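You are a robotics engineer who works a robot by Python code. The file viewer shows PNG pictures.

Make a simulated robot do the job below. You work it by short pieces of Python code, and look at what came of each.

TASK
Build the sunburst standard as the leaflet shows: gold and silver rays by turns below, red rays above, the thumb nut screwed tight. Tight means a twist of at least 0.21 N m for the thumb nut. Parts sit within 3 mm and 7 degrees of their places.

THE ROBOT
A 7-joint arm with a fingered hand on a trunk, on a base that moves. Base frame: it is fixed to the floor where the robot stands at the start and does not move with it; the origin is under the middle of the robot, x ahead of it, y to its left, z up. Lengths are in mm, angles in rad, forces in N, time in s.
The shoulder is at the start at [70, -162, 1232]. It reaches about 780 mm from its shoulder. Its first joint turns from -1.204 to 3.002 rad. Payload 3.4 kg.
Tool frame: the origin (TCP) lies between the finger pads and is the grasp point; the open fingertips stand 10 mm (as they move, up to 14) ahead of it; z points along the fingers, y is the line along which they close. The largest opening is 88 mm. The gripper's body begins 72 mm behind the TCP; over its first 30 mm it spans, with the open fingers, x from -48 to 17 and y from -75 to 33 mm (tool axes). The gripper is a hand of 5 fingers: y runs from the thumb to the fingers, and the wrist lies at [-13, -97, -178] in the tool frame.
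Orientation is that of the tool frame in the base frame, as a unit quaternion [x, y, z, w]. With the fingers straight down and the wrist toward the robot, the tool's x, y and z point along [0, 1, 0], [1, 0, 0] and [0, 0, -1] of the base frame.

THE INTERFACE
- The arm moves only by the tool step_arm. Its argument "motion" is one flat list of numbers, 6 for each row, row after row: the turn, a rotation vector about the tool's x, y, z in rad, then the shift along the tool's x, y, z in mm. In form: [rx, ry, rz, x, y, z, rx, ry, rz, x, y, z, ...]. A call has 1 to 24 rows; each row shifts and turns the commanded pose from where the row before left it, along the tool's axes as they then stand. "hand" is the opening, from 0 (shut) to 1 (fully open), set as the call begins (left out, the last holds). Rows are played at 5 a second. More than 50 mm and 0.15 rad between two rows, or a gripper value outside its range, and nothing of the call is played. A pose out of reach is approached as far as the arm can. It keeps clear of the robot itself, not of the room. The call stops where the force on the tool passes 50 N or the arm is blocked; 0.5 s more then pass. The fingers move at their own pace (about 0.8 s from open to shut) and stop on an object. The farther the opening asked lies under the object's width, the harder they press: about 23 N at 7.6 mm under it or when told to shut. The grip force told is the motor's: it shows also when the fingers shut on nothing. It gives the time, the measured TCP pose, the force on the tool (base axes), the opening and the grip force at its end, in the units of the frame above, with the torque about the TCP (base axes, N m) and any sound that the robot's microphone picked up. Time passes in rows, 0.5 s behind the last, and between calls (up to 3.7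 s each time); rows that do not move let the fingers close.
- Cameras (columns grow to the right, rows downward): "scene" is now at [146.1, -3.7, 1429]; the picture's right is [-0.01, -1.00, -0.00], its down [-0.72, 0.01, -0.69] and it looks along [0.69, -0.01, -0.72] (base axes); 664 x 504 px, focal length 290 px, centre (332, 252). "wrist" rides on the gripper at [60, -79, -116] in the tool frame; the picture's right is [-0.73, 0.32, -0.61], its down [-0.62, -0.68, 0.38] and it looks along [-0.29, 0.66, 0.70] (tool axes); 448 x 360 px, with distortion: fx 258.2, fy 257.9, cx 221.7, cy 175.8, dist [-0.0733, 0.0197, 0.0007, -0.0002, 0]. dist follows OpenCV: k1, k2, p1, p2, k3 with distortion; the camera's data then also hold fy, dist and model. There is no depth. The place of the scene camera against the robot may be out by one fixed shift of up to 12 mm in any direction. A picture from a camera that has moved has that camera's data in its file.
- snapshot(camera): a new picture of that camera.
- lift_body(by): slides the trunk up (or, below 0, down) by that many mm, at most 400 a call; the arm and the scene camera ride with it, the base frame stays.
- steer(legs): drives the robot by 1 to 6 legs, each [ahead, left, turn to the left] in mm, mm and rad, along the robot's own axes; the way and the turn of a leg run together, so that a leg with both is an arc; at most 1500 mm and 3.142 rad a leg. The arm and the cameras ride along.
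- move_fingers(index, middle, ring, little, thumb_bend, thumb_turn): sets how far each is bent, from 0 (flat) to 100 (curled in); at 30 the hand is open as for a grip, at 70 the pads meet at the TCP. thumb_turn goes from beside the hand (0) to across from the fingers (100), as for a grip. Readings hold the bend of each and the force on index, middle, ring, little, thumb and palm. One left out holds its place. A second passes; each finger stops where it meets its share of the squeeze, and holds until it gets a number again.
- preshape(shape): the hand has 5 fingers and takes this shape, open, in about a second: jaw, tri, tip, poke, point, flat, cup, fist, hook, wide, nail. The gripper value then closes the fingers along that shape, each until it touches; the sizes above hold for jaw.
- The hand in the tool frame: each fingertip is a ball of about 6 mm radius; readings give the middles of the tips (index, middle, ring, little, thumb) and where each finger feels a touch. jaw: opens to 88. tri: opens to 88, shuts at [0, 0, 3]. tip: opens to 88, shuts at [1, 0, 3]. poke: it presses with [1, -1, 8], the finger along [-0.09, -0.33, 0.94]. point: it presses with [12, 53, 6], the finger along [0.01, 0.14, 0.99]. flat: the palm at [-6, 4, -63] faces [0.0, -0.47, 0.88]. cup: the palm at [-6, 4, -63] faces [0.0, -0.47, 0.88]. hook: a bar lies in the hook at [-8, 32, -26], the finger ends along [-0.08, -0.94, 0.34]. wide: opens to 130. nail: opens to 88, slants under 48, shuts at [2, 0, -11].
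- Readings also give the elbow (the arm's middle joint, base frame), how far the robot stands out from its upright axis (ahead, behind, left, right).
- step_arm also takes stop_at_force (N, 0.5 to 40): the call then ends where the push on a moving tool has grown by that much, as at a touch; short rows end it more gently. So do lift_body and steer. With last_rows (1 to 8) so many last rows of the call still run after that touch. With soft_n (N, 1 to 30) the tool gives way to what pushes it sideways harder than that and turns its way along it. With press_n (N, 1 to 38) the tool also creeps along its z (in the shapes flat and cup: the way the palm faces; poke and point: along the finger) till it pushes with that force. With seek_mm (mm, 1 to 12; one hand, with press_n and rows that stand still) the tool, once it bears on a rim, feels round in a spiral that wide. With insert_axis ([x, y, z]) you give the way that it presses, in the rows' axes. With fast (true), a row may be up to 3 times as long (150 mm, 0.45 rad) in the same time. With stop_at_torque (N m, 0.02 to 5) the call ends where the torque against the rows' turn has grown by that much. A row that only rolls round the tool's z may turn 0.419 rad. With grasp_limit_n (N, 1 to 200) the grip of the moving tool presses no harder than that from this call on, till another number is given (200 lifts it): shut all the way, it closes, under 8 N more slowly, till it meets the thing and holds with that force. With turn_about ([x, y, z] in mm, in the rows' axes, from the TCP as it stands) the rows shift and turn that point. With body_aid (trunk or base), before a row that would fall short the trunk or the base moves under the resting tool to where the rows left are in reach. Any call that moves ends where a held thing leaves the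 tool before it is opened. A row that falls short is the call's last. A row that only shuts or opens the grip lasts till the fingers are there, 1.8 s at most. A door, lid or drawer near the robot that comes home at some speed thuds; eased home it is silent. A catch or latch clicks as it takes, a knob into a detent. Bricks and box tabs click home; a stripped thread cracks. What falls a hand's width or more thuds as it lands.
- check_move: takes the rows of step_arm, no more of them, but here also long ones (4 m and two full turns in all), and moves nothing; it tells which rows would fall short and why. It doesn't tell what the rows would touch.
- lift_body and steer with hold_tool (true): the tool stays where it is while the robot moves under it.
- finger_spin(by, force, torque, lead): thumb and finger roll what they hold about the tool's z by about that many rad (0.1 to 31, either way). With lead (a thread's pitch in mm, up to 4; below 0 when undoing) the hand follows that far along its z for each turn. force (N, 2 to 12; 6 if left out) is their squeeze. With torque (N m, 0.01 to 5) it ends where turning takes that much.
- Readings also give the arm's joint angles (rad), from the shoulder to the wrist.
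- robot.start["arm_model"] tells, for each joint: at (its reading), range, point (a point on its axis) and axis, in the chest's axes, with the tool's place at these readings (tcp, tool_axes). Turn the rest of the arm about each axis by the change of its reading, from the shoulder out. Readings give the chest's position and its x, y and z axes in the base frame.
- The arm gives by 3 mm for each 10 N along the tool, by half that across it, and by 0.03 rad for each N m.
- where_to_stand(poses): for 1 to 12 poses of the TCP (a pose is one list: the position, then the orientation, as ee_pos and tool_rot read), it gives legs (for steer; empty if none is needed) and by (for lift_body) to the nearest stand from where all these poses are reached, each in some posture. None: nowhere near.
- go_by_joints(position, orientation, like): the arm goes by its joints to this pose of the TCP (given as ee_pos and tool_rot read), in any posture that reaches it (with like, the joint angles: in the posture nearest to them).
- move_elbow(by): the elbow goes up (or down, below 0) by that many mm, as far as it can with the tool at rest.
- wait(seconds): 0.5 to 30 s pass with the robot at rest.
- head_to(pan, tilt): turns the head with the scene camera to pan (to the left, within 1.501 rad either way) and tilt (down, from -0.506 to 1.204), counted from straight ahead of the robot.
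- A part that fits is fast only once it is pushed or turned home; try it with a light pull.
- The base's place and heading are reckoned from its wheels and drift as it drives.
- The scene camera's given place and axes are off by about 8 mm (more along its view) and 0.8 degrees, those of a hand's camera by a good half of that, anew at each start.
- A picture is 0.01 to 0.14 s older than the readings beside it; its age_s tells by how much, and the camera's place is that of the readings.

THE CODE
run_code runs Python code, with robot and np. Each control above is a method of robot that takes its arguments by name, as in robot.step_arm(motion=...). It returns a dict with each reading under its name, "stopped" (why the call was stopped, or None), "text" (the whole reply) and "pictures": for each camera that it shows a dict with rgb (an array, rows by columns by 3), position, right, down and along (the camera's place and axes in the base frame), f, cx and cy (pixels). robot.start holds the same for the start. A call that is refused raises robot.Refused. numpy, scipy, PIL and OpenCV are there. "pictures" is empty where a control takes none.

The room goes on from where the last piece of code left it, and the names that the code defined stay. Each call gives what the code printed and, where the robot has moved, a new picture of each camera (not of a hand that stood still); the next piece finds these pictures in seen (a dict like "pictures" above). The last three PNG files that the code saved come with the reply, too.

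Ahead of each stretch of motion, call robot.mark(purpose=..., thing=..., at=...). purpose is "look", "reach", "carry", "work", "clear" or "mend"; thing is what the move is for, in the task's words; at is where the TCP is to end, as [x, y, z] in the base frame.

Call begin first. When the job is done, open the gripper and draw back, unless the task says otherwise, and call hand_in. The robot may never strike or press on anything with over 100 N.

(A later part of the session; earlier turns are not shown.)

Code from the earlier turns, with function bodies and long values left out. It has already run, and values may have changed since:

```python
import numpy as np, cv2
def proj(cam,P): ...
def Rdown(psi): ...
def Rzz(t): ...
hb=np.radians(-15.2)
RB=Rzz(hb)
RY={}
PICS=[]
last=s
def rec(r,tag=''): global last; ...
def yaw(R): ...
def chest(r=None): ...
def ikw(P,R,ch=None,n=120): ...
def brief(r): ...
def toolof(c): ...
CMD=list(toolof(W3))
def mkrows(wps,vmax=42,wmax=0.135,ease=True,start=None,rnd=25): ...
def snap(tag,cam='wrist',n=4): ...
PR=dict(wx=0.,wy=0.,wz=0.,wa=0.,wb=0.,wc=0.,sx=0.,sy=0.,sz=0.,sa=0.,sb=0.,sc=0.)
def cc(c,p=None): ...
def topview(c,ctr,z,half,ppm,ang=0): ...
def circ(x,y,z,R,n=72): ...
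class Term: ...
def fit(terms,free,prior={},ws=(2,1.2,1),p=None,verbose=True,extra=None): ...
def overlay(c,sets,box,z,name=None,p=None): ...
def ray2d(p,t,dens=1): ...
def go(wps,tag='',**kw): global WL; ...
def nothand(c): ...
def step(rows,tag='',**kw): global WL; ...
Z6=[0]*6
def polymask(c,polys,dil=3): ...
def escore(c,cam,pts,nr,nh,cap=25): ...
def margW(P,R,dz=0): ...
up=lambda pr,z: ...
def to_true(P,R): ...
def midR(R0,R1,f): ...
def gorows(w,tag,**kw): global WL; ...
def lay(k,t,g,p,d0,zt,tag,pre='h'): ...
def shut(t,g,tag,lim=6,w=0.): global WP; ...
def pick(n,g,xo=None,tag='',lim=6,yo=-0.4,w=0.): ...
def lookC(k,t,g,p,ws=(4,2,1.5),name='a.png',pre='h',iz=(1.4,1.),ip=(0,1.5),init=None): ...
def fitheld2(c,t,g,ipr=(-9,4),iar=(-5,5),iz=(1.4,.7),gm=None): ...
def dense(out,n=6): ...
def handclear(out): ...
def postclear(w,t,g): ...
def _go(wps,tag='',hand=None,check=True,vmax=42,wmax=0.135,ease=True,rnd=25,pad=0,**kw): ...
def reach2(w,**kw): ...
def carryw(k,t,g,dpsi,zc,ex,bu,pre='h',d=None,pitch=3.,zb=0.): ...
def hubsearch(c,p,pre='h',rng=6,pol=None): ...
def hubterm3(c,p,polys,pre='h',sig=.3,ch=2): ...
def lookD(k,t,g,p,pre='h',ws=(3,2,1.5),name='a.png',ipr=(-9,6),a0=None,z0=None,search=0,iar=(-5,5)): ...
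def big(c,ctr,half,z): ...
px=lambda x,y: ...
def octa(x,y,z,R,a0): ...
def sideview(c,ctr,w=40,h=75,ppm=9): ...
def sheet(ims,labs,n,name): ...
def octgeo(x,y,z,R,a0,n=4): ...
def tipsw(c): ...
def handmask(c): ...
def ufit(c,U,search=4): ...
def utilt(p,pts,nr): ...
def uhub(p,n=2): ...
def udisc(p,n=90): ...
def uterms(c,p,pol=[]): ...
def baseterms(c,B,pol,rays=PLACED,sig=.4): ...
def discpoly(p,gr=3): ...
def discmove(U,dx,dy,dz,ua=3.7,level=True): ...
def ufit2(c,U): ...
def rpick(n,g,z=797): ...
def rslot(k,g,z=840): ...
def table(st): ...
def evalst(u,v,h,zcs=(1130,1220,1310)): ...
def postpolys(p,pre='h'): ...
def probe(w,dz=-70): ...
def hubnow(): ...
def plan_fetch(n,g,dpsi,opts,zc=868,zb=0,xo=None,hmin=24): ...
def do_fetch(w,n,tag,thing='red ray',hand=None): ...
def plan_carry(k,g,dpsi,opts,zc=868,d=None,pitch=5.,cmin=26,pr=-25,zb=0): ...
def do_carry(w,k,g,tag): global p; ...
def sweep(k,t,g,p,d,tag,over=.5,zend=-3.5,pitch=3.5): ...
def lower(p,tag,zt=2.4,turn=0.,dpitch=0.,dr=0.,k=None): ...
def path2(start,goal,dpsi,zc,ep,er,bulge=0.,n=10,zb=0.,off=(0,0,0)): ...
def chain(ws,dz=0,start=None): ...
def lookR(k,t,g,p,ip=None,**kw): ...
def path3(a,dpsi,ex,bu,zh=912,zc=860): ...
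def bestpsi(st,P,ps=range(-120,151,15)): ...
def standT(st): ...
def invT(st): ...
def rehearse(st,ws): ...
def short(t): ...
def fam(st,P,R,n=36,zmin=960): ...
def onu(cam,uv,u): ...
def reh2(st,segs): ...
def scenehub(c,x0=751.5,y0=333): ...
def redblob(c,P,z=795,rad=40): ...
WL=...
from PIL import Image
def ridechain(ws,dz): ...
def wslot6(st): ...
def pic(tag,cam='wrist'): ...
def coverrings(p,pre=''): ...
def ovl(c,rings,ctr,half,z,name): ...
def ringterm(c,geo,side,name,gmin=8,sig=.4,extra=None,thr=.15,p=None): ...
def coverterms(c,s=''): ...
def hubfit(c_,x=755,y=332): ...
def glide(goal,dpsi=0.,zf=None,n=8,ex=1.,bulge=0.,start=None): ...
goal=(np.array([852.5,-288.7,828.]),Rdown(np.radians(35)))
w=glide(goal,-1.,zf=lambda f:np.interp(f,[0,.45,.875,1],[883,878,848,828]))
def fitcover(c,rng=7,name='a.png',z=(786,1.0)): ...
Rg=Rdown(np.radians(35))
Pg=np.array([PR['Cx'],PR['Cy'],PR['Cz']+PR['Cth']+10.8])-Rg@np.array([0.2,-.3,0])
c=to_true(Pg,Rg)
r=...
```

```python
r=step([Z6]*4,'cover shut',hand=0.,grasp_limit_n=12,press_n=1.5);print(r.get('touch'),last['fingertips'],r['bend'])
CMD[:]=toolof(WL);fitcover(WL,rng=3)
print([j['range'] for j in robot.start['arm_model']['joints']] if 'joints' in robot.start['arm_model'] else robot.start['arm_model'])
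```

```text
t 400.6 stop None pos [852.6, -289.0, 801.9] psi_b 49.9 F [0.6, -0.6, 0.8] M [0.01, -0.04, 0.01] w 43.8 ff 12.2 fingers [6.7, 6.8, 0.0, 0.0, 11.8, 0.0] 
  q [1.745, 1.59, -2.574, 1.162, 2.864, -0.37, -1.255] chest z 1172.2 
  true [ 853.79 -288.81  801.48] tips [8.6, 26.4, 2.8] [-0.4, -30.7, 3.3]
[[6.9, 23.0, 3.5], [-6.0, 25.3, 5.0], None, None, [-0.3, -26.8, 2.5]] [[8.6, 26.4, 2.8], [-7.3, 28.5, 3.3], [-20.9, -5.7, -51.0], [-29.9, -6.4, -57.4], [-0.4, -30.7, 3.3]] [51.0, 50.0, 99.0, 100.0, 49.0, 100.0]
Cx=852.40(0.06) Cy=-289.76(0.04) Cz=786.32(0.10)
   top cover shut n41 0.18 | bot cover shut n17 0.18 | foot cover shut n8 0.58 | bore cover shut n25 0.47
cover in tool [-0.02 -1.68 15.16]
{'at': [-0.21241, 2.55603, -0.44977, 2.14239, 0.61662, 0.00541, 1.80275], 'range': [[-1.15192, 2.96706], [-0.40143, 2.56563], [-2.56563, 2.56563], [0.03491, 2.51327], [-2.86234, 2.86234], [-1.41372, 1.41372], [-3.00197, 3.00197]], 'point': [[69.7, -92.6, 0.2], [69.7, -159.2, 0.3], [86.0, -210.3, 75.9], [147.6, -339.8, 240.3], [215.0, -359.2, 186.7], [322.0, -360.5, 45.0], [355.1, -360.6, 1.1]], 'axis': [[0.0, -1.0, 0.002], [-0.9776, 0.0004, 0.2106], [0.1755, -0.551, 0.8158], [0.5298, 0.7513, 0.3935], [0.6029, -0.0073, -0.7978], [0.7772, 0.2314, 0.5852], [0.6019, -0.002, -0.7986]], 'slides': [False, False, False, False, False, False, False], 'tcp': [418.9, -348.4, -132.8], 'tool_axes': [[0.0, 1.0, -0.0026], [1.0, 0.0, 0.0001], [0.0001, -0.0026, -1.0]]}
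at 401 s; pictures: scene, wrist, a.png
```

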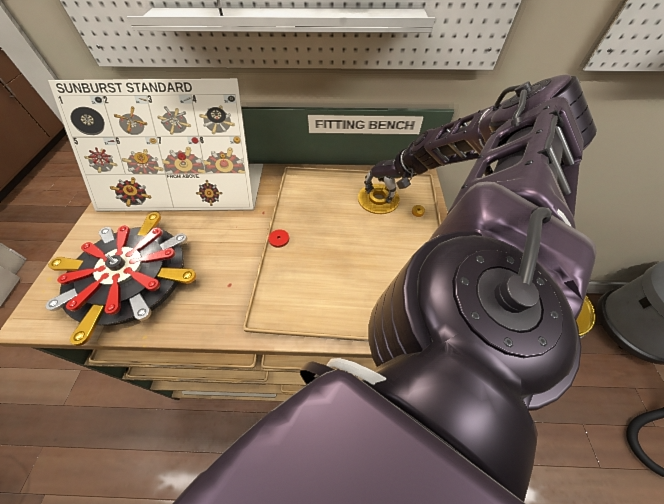

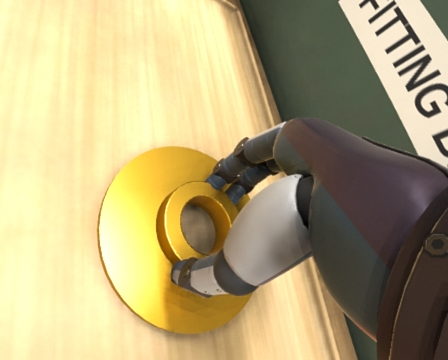

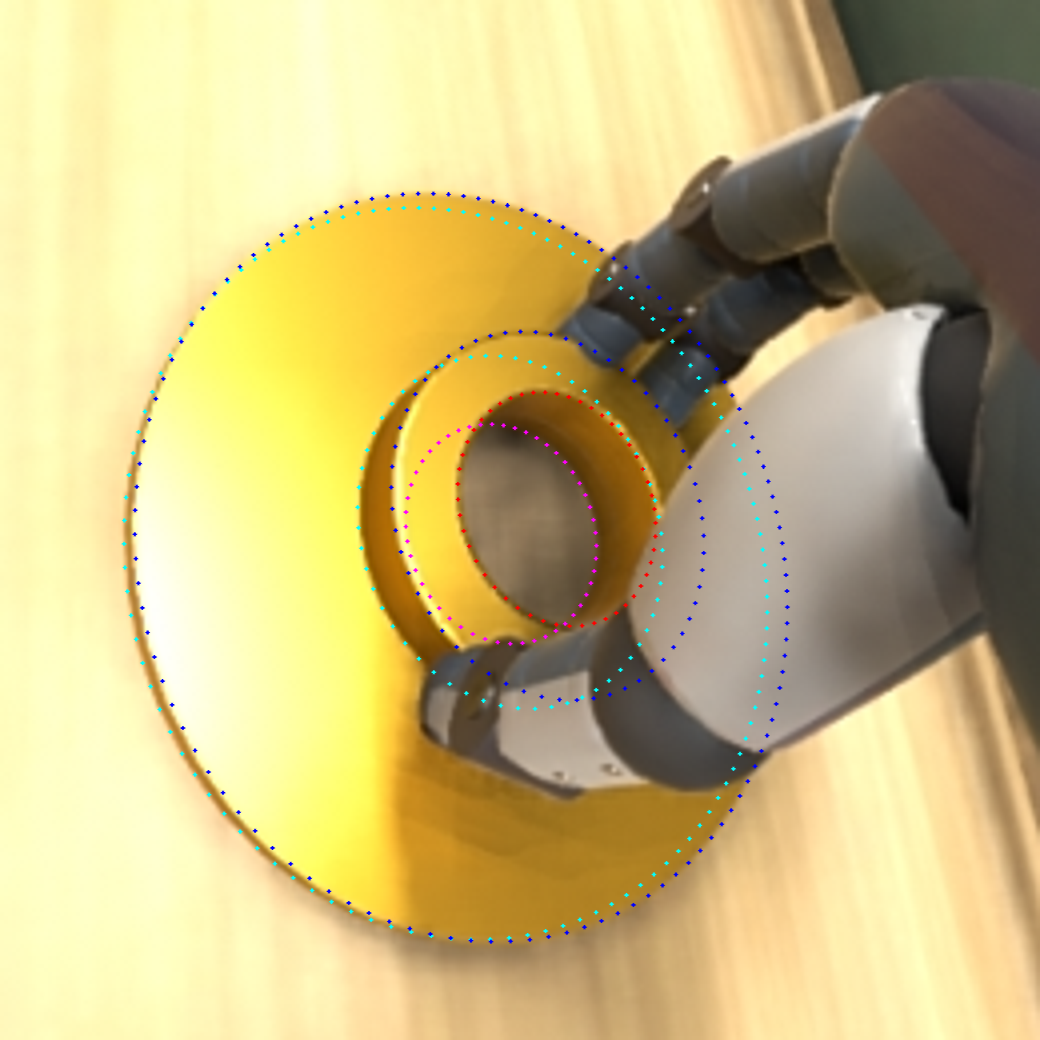

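```python
WCV=WL;P,R=toolof(WL);CIN=R.T@(np.array([PR['Cx'],PR['Cy'],PR['Cz']])-P);print(CIN,last.get('elbow'))
def coverw(psi,zt=889,ex=1.,bu=0.):
    Rg=Rdown(np.radians(psi));goal=(np.array([755.3,332,zt-15.2])-Rg@CIN,Rg)
    st=(CMD[0]+[0,0,30],CMD[1])
    return [(CMD[0]+[0,0,8],CMD[1]),st]+glide(goal,0.3,zf=lambda f:np.interp(f,[0,.125,.5,.875,1],[831,850,890,896,zt]),start=st,ex=ex,bulge=bu)
for psi in (45,55,65):
    w=coverw(psi);print(psi,reach2(w+[up(w[-1],-46)]),[round(float(margW(P,R,0)),2) for P,R in w])
cp,cR=chest();q,m,el=ikw(CMD[0],CMD[1],(cp,cR),72)
for a,b,c in zip(q,m,el):
    if a[2]<0:print(np.round(a,2),round(float(b),2),c.round(0))
```

```text
[-0.02 -1.68 15.16] [580.2, -350.0, 1150.9]
45 (17, 'every row is in reach') [0.97, 0.91, 0.89, 0.81, 0.7, 0.63, 0.61, 0.57, 0.58, 0.61]
55 (17, 'every row is in reach') [0.97, 0.91, 0.87, 0.83, 0.72, 0.69, 0.63, 0.65, 0.67, 0.68]
65 (17, 'every row is in reach') [0.97, 0.91, 0.88, 0.84, 0.75, 0.72, 0.7, 0.69, 0.7, 0.74]
[-1.12  1.88 -0.29  1.14 -2.11 -0.54 -2.09] 0.03 [ 630. -291. 1184.]
[-1.08  1.84 -0.26  1.14 -2.23 -0.5  -2.03] 0.07 [ 624. -300. 1182.]
[-1.04  1.8  -0.22  1.14 -2.37 -0.46 -1.96] 0.11 [ 617. -309. 1179.]
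[-1.    1.75 -0.19  1.14 -2.52 -0.43 -1.87] 0.15 [ 611. -318. 1175.]
[-0.95  1.71 -0.16  1.14 -2.69 -0.4  -1.76] 0.17 [ 604. -326. 1171.]
[ 2.85  2.18 -2.56  1.14  1.36 -1.   -0.71] 0.01 [ 521. -339. 1009.]
[ 2.89  2.21 -2.52  1.14  1.3  -1.05 -0.72] 0.05 [ 521. -332. 1000.]
[ 2.94  2.25 -2.47  1.14  1.23 -1.1  -0.74] 0.03 [ 521. -324.  991.]
[-1.12  1.88 -0.29  1.14  1.03  0.54  1.05] 0.03 [ 630. -291. 1184.]
[-1.08  1.84 -0.26  1.14  0.91  0.5   1.11] 0.07 [ 624. -300. 1182.]
[-1.04  1.8  -0.22  1.14  0.77  0.46  1.18] 0.11 [ 617. -309. 1179.]
[-1.    1.75 -0.19  1.14  0.62  0.43  1.27] 0.15 [ 611. -318. 1175.]
[-0.95  1.71 -0.16  1.14  0.45  0.4   1.38] 0.2 [ 604. -326. 1171.]
[-0.9   1.67 -0.13  1.14  0.27  0.38  1.5 ] 0.25 [ 598. -333. 1165.]
[-0.82  1.63 -0.14  1.14  0.07  0.38  1.64] 0.33 [ 591. -340. 1159.]
[-0.46  1.58 -0.42  1.14 -0.13  0.38  1.78] 0.69 [ 584. -346. 1152.]
[ 2.85  2.18 -2.56  1.14 -1.78  1.    2.43] 0.01 [ 521. -339. 1009.]
[ 2.89  2.21 -2.52  1.14 -1.85  1.05  2.42] 0.05 [ 521. -332. 1000.]
[ 2.94  2.25 -2.47  1.14 -1.91  1.1   2.4 ] 0.03 [ 521. -324.  991.]
at 401 s; pictures: scene, wrist
```

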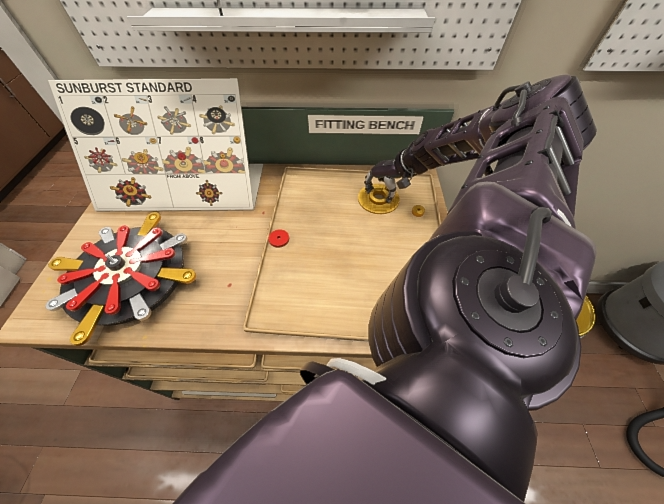

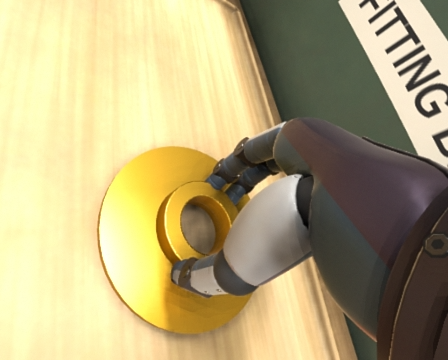

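```python
w=coverw(55,zt=891)
robot.mark(purpose='carry',thing='gold cover',at=[755.3,332.,846.])
r=go(w,'cover over',vmax=46,wmax=.149,rnd=12)
print(r.get('touch'))
Image.fromarray(WL['rgb']).resize((1344,1080),Image.BICUBIC).save('a.png')
```

```text
t 405.1 stop None pos [754.3, 333.3, 888.4] psi_b 70.3 F [0.2, -0.4, -0.2] M [0.0, 0.01, 0.0] w 43.0 ff 11.3 fingers [6.1, 6.3, 0.0, 0.0, 11.7, 0.0] 
  q [1.48, 0.384, -1.805, 1.129, 1.185, -0.75, 0.728] chest z 1172.6 
  true [754.65 332.86 889.33] err [-1.6  -0.52 -1.63] rot mrad [2.78 6.76 1.55] tips [7.4, 26.1, 3.5] [-0.7, -30.6, 2.5]
[[7.0, 22.4, 3.4], [-4.6, 23.9, 3.3], None, None, [-0.1, -26.7, 3.0]]
at 405 s; pictures: scene, wrist, a.png
```

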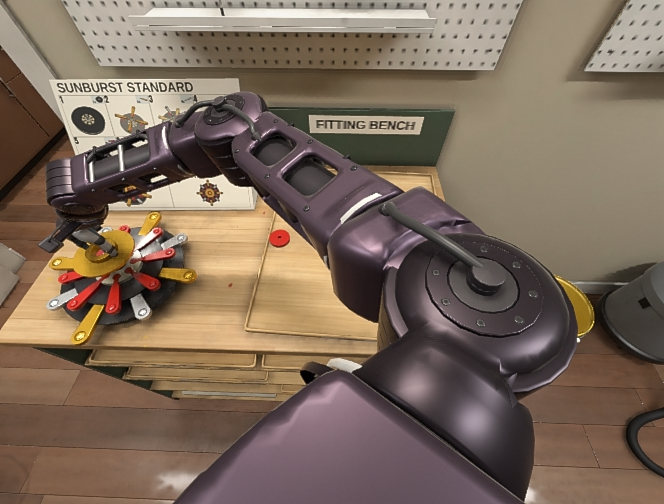

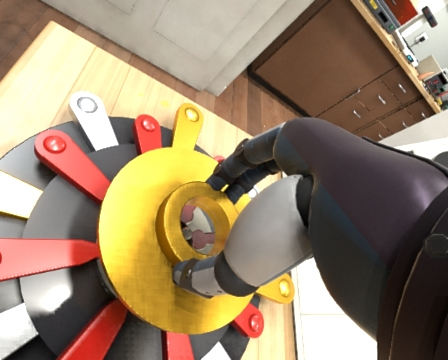

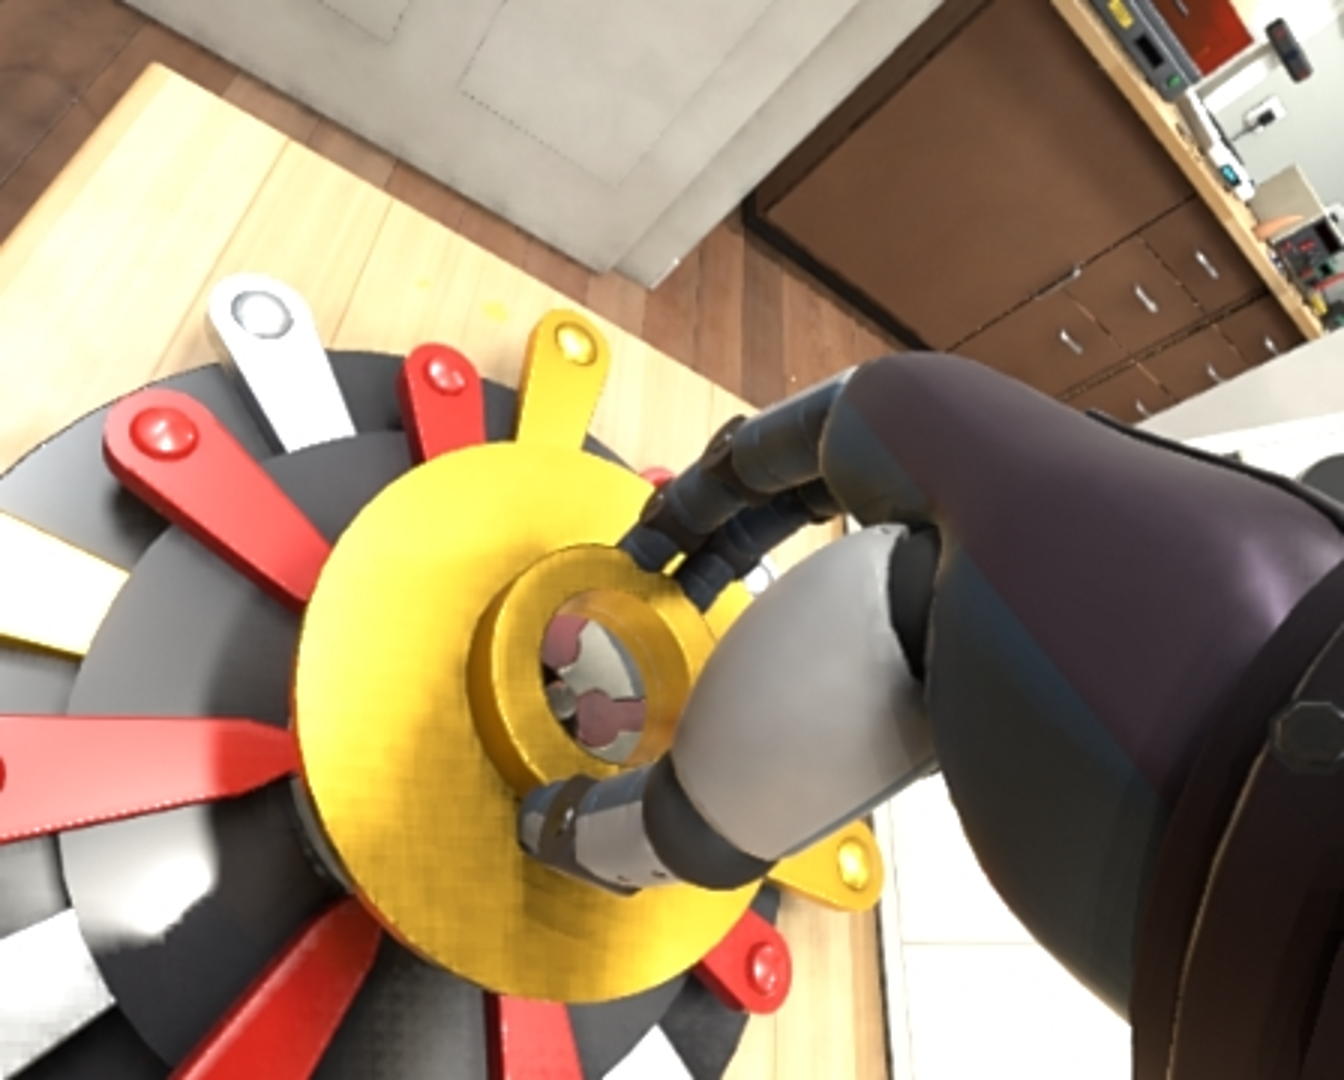

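```python
def redgeo(k):
    def geo(p):
        a=np.radians(p['ha']+45*k);q,m=ray2d(p,'R',2);M=Rzz(a+np.radians(p['ry%d'%k]))[:2,:2]
        q=q@M.T+[p['hx']+p['Rk']*np.cos(a),p['hy']+p['Rk']*np.sin(a)]
        return np.c_[q,np.full(len(q),p['hz'])],np.c_[m@M.T,np.zeros(len(q))]
    return geo
def asmterms(c,p,polys):
    m=polymask(c,polys)|(handmask(c) if c['cam']=='wrist' else False);H,W=m.shape
    free=lambda e:~m[np.clip(e[:,1].round().astype(int),0,H-1),np.clip(e[:,0].round().astype(int),0,W-1)]
    T=[];im=c['rgb'].astype(float);cam=cc(c);red=im[:,:,0]-im[:,:,1]
    for k in range(8):
        g_=redgeo(k);pts,nr=g_(p);v=cam['position']-pts;wall=(v*nr).sum(1)/np.linalg.norm(v,axis=1)*8.2*cam['f']/np.linalg.norm(v,axis=1)
        rr=np.hypot(pts[:,0]-p['hx'],pts[:,1]-p['hy'])>50
        far=(wall<0)&rr;nearm=(wall>1)&rr
        if far.sum()>3:T.append(Term(c,lambda p,cam,g_=g_,m_=far:tuple(a[m_] for a in g_(p)),red,12,lambda i,o,e:free(e),sig=.4,name='r%d'%k))
        if nearm.sum()>3:T.append(Term(c,lambda p,cam,g_=g_,m_=nearm:(g_(p)[0][m_]-[0,0,8.2],g_(p)[1][m_]),red,12,lambda i,o,e:free(e),sig=.6,name='r%db'%k))
    return T
def asmfit(c,p,polys,rng=4,verbose=True):
    cam=cc(c);best=(-1,);m=polymask(c,polys)|(handmask(c) if c['cam']=='wrist' else False);H,W=m.shape
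    free=lambda e:~m[np.clip(e[:,1].round().astype(int),0,H-1),np.clip(e[:,0].round().astype(int),0,W-1)]
    pts=np.vstack([redgeo(k)(p)[0] for k in range(8)]);nr=np.vstack([redgeo(k)(p)[1] for k in range(8)]);rr=np.hypot(pts[:,0]-p['hx'],pts[:,1]-p['hy'])>50;pts,nr=pts[rr],nr[rr]
    near_=((cam['position']-pts)*nr).sum(1)>0;pts=pts-np.outer(near_,[0,0,8.2])
    for dx in np.arange(-rng,rng+.1,1.):
        for dy in np.arange(-rng,rng+.1,1.):
            sc=escore(c,cam,pts+[dx,dy,0],nr,free)
            if sc>best[0]:best=(sc,dx,dy)
    p['hx']+=best[1];p['hy']+=best[2]
    fr=['hx','hy','hz','ha']+['ry%d'%k for k in range(8)];pri={'ry%d'%k:(RY[k],RYS) for k in range(8)};pri.update(hz=(830.8,1.5),ha=(4.4,.4))
    fit(asmterms(c,p,polys),fr,pri,p=p,ws=(3,2,1.5),verbose=verbose);return p
RY=np.zeros(8);RYS=1.5
for k_ in range(8):PR['ry%d'%k_]=0.
def heldcover(c):
    P,R=toolof(c);X=P+R@CIN;PR.update(Cx=X[0],Cy=X[1],Cz=X[2]);fit(coverterms(c),['Cx','Cy','Cz'],{'Cz':(X[2],.7)},ws=(2,1.5,1.2))
    C=np.array([PR['Cx'],PR['Cy'],PR['Cz']]);print('in hand',R.T@(C-P));return C
C=heldcover(WL);p=dict(PR);p.update(hx=755.3,hy=332.,hz=830.8,ha=4.4)
pol=[np.vstack([circ(*C,57.5,40)[0],circ(C[0],C[1],C[2]+5,57.5,40)[0]])]
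asmfit(WL,p,pol);print('cover - axis',C-[p['hx'],p['hy'],p['hz']])
def studrings(p):return [(circ(p['hx'],p['hy'],p['hz']+34.3,3.,16)[0],(0,255,0)),(circ(p['hx'],p['hy'],p['hz']+14.3,15.6,40)[0],(0,255,0))]
overlay(WL,coverrings(PR)+studrings(p)+[(redgeo(k_)(p)[0],(0,255,0)) for k_ in range(8)],(0,90,300,360),4,'a.png')
ovl(WL,coverrings(PR)+studrings(p),C+[0,0,8],40,12,'b.png')
```

```text
Cx=753.53(0.06) Cy=330.99(0.04) Cz=874.39(0.11)
   top cover over n38 0.33 | bot cover over n9 0.19 | foot cover over n8 0.23 | bore cover over n20 0.28
in hand [-0.26 -2.15 14.94]
hx=755.01(0.13) hy=332.18(0.11) hz=831.78(0.11) ha=4.39(0.20) ry0=0.00(1.50) ry1=-1.76(0.60) ry2=0.77(0.28) ry3=-0.94(0.27) ry4=-0.73(0.28) ry5=0.44(0.37) ry6=0.29(0.43) ry7=-1.95(0.36)
cover - axis [-1.49 -1.18 42.61]
at 405 s; pictures: a.png, b.png
```

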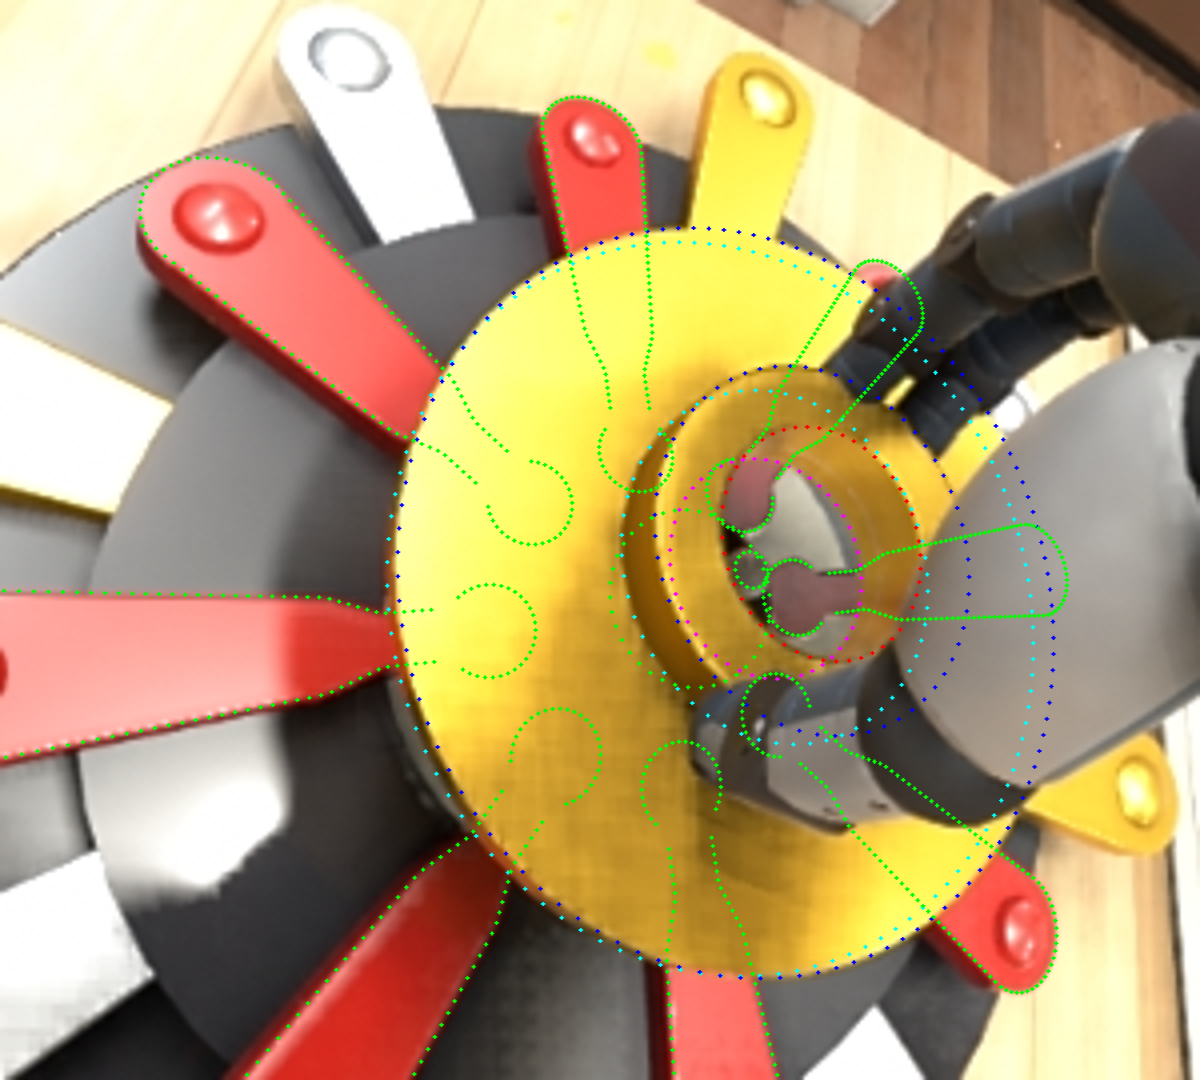

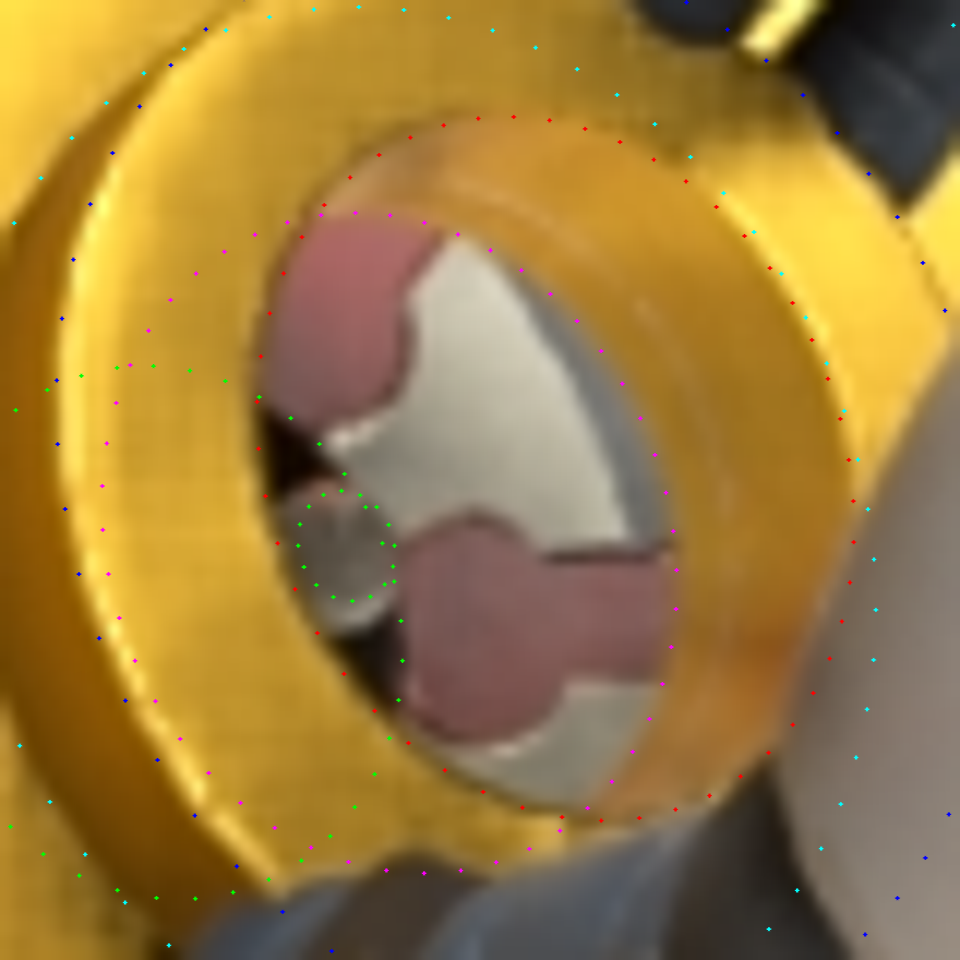

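```python
RY=np.array([p['ry%d'%k_] for k_ in range(8)]);RYS=.8
e=np.array([p['hx'],p['hy'],p['hz']+17.5])-C
P,R=toolof(WL);Rl=Rdown(yaw(R));Q=Rl@R.T
r=gorows([(CMD[0]+e*np.array([fx,fx,fz]),midR(CMD[1],Q@CMD[1],fx)) for fx,fz in ((.6,.3),(1,.66),(1,.9),(1,1))],'cover stud')
C=heldcover(WL);pol=[np.vstack([circ(*C,57.5,40)[0],circ(C[0],C[1],C[2]+5,57.5,40)[0]])]
asmfit(WL,p,pol,rng=2);print('cover - axis',C-[p['hx'],p['hy'],p['hz']])
overlay(WL,coverrings(PR)+studrings(p)+[(redgeo(k_)(p)[0],(0,255,0)) for k_ in range(8)],(0,90,300,360),4,'a.png')
ovl(WL,coverrings(PR)+studrings(p),C+[0,0,8],40,12,'b.png')
```

```text
t 406.3 stop None pos [756.7, 333.9, 864.5] psi_b 70.4 F [-0.8, 0.1, -0.7] M [0.0, 0.03, -0.01] w 42.8 ff 12.2 fingers [6.4, 5.9, 0.1, 0.1, 11.6, 0.1] 
  q [1.429, 0.353, -1.806, 1.063, 1.166, -0.717, 0.709] chest z 1172.6 
  true [757.85 333.51 863.16] tips [7.4, 26.1, 3.5] [0.8, -31.1, 1.8]
  err [ 0.12 -1.05 -2.69]
Cx=756.31(0.07) Cy=331.85(0.06) Cz=848.08(0.12)
   top cover stud n41 0.47 | bot cover stud n11 0.37 | foot cover stud n7 0.35 | bore cover stud n17 0.71
in hand [ 0.39 -2.15 15.1 ]
hx=756.83(0.11) hy=331.55(0.10) hz=831.20(0.09) ha=4.35(0.15) ry0=0.00(0.80) ry1=-2.35(0.27) ry2=0.92(0.22) ry3=-0.68(0.22) ry4=-0.63(0.22) ry5=-0.03(0.28) ry6=-0.20(0.35) ry7=-2.01(0.28)
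cover - axis [-0.52  0.3  16.88]
at 406 s; pictures: scene, wrist, a.png, b.png
```

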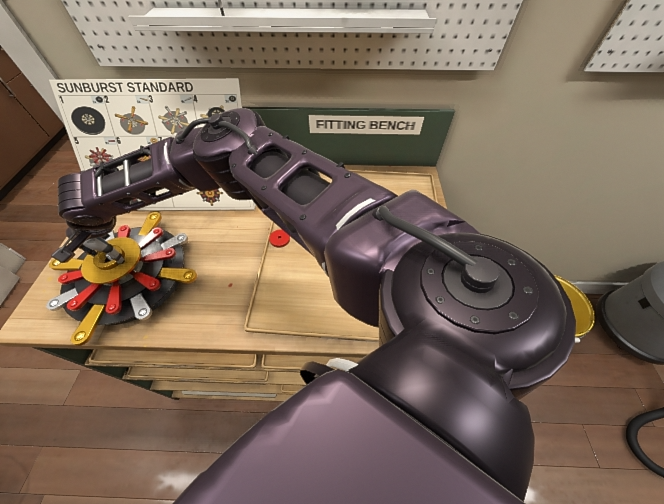

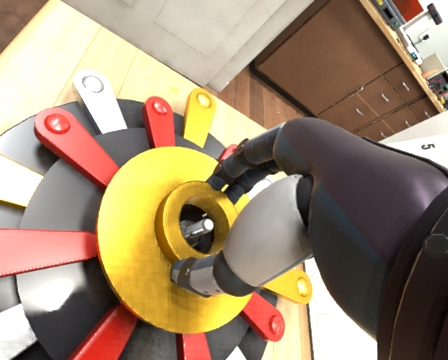

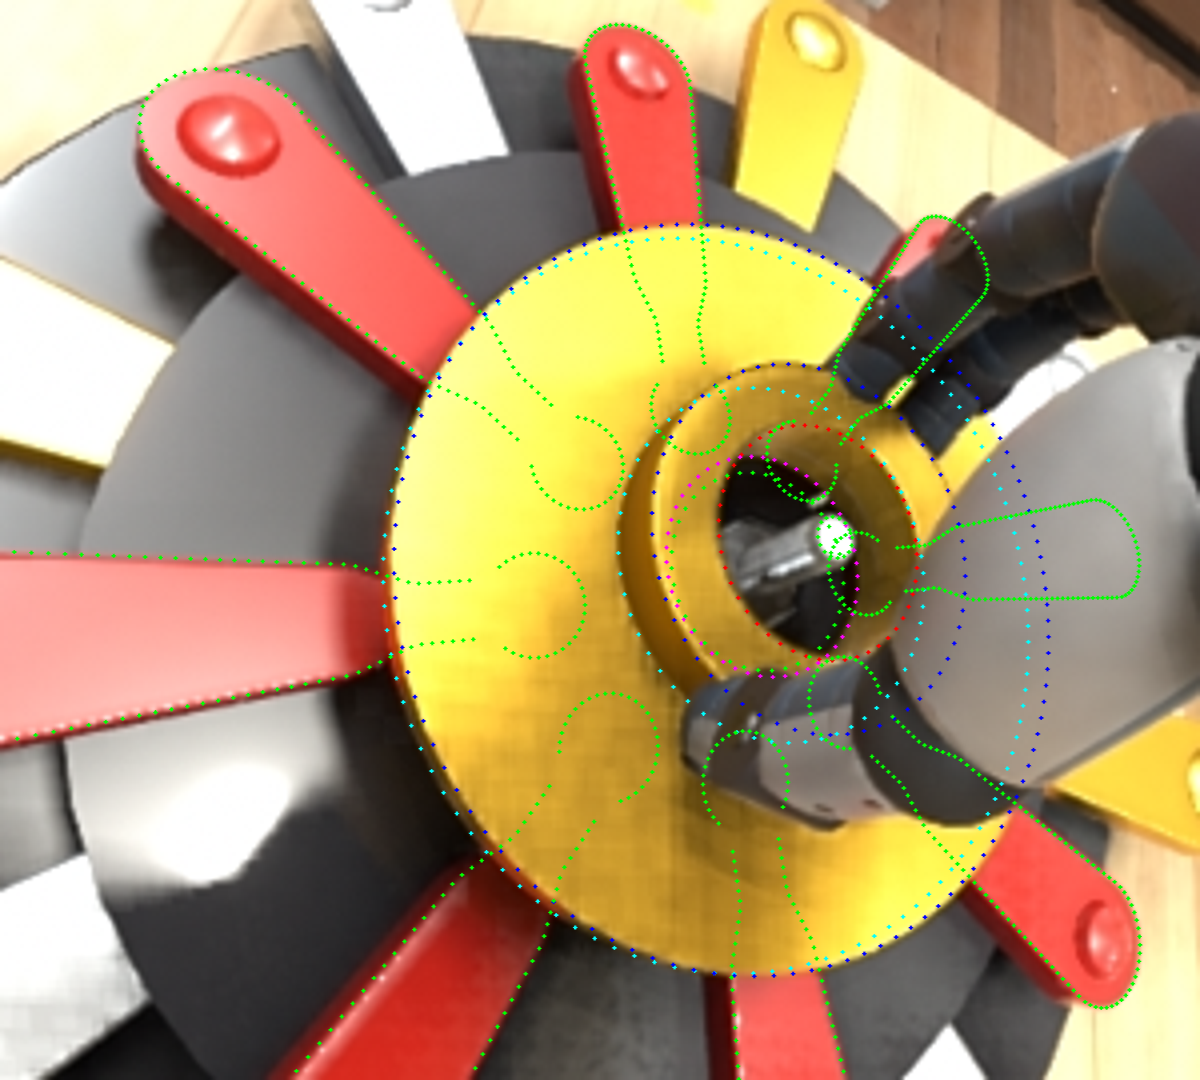

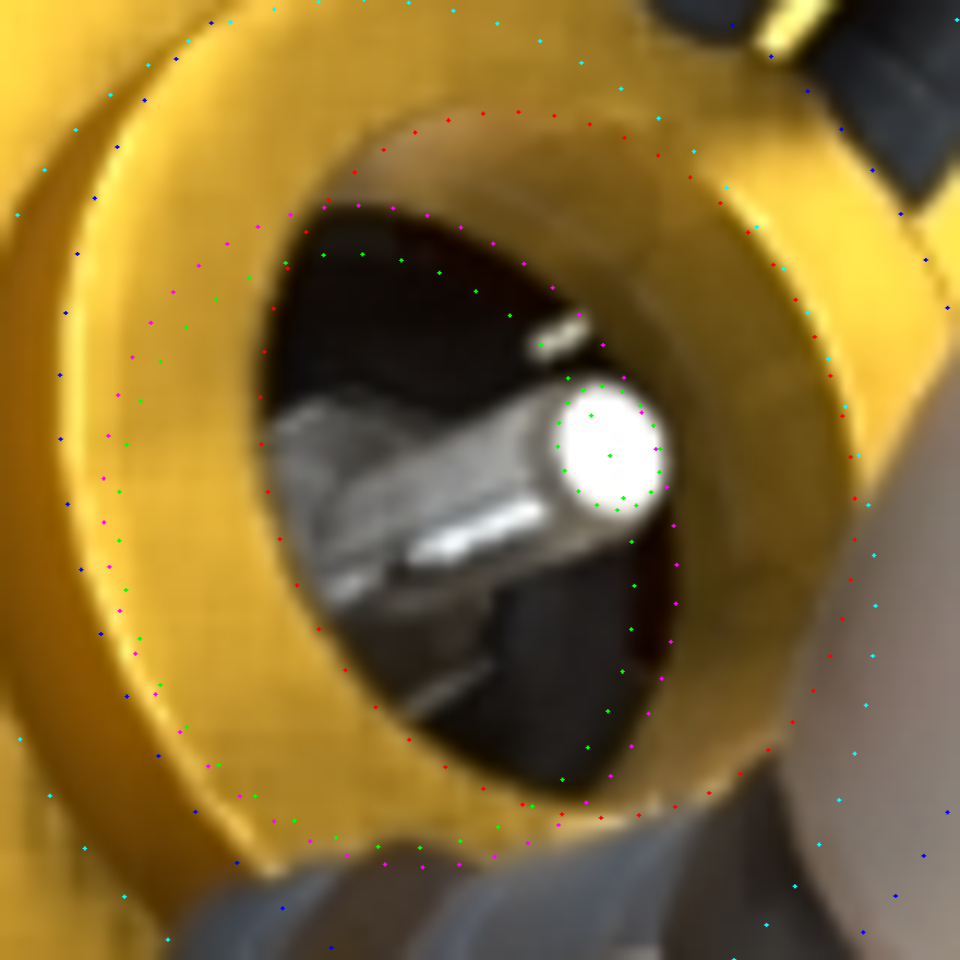

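```python
z0=toolof(WL)[0][2]
r=rec(robot.lift_body(by=-19.,stop_at_force=3.5),'cover seat');brief(r);WL=snap('cover seat');CMD[:]=toolof(WL);print(z0-CMD[0][2],r.get('touch'))
C=heldcover(WL);pol=[np.vstack([circ(*C,57.5,40)[0],circ(C[0],C[1],C[2]+5,57.5,40)[0]])]
asmfit(WL,p,pol,rng=2);print('cover - axis',C-[p['hx'],p['hy'],p['hz']])
overlay(WL,coverrings(PR)+studrings(p)+[(redgeo(k_)(p)[0],(0,255,0)) for k_ in range(8)],(0,90,300,360),4,'a.png')
ovl(WL,coverrings(PR)+studrings(p),C+[0,0,8],40,12,'b.png')
```

```text
t 408.3 stop the force on the tool changed by as much as was asked; the commanded pose is now the measured one pos [757.1, 333.7, 846.1] psi_b 70.3 F [0.1, -0.5, 1.3] M [0.09, -0.05, 0.0] w 42.7 ff 11.9 fingers [6.7, 5.9, 0.1, 0.1, 11.5, 0.0] 
  q [1.438, 0.351, -1.82, 1.063, 1.176, -0.712, 0.712] chest z 1152.5 
15.515762334854116 [[7.0, 22.9, 4.0], [-5.4, 24.3, 2.8], None, None, [-0.3, -27.3, 1.9]]
Cx=755.48(0.06) Cy=332.71(0.04) Cz=832.90(0.10)
   top cover seat n39 0.19 | bot cover seat n12 0.15 | foot cover seat n8 0.27 | bore cover seat n17 0.20
in hand [ 0.43 -2.06 14.76]
hx=755.86(0.10) hy=332.09(0.10) hz=832.38(0.08) ha=4.22(0.14) ry0=0.00(0.80) ry1=-2.09(0.24) ry2=1.07(0.22) ry3=-0.50(0.21) ry4=-0.45(0.22) ry5=0.13(0.27) ry6=-0.12(0.34) ry7=-2.06(0.26)
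cover - axis [-0.38  0.61  0.52]
at 408 s; pictures: scene, wrist, a.png, b.png
```

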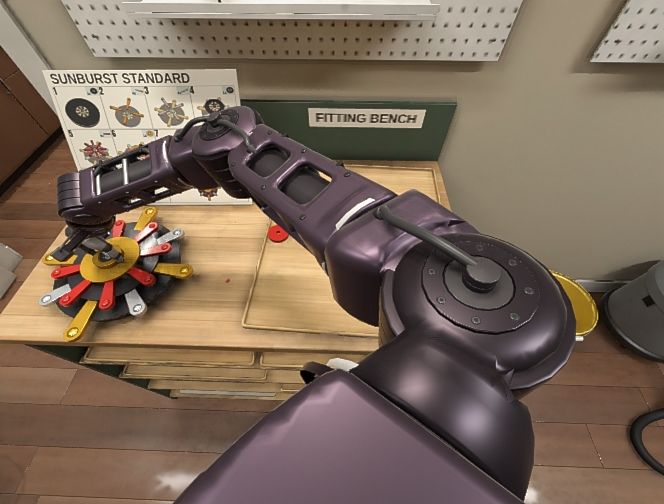

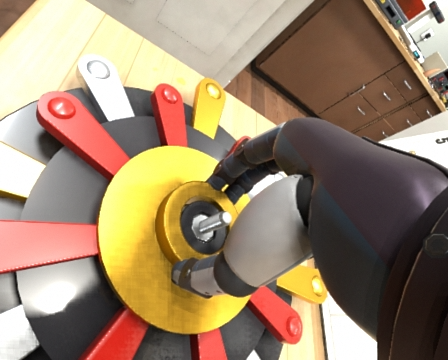

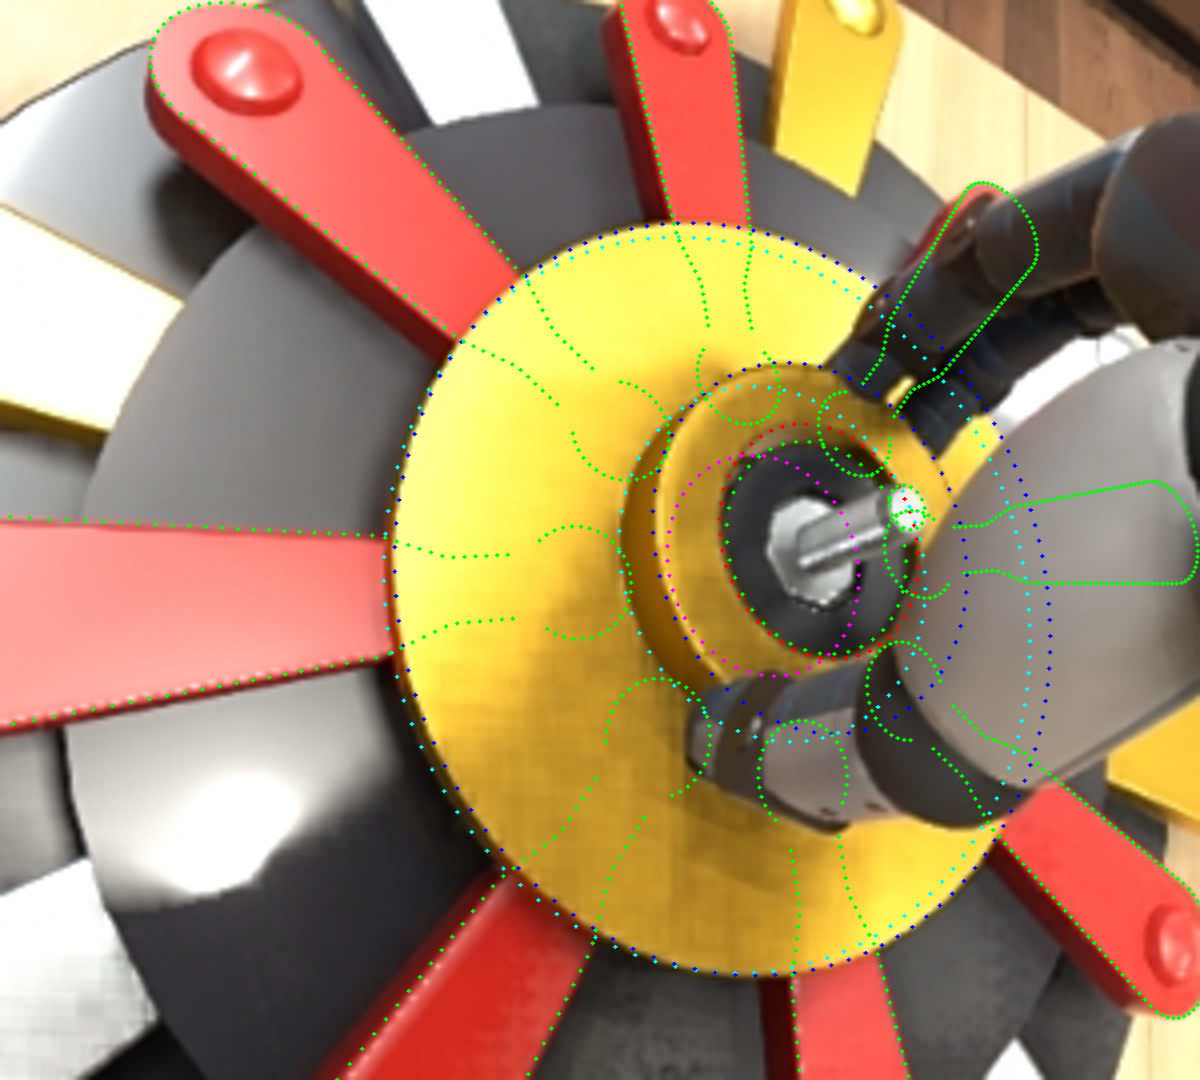

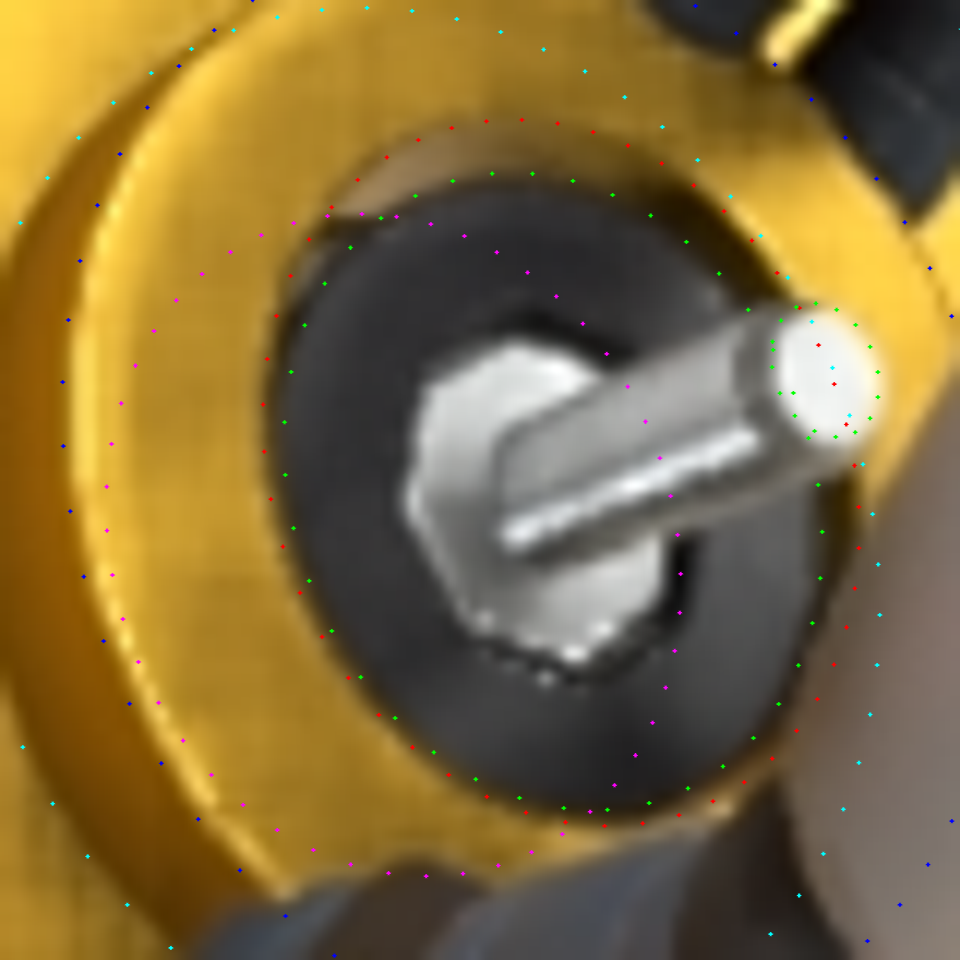

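```python
RY=np.array([p['ry%d'%k_] for k_ in range(8)])
c_=pic('trunk')
im=topview(c_,[779,-10],792,60,8,ang=hb);(im if isinstance(im,Image.Image) else Image.fromarray(im)).save('a.png')
big(c_,[779,-10,792],45,11).save('b.png')
# other wrist pictures that see the washer
out=[]
for x in PICS:
    if x['cam']!='wrist':continue
    cam=cc(x);v=np.array([778,-10,792.])-cam['position']
    if v@cam['along']<30:continue
    u_,v_=proj(cam,[778,-10,792.])[0]
    if 30<u_<418 and 30<v_<330 and not handmask(x)[int(v_),int(u_)] and np.linalg.norm(v)<260:out.append((round(np.linalg.norm(v)),x['tag'],round(np.degrees(np.arcsin(-v[2]/np.linalg.norm(v))))))
print(sorted(out)[:20])
```

```text
[(201, 'g2 hover', 43), (236, 's1 press', 32), (236, 's1 shut', 32), (238, 's1 down', 32), (251, 's1 hover', 36), (258, 'g1 hover2', 34)]
at 408 s; pictures: a.png, b.png
```

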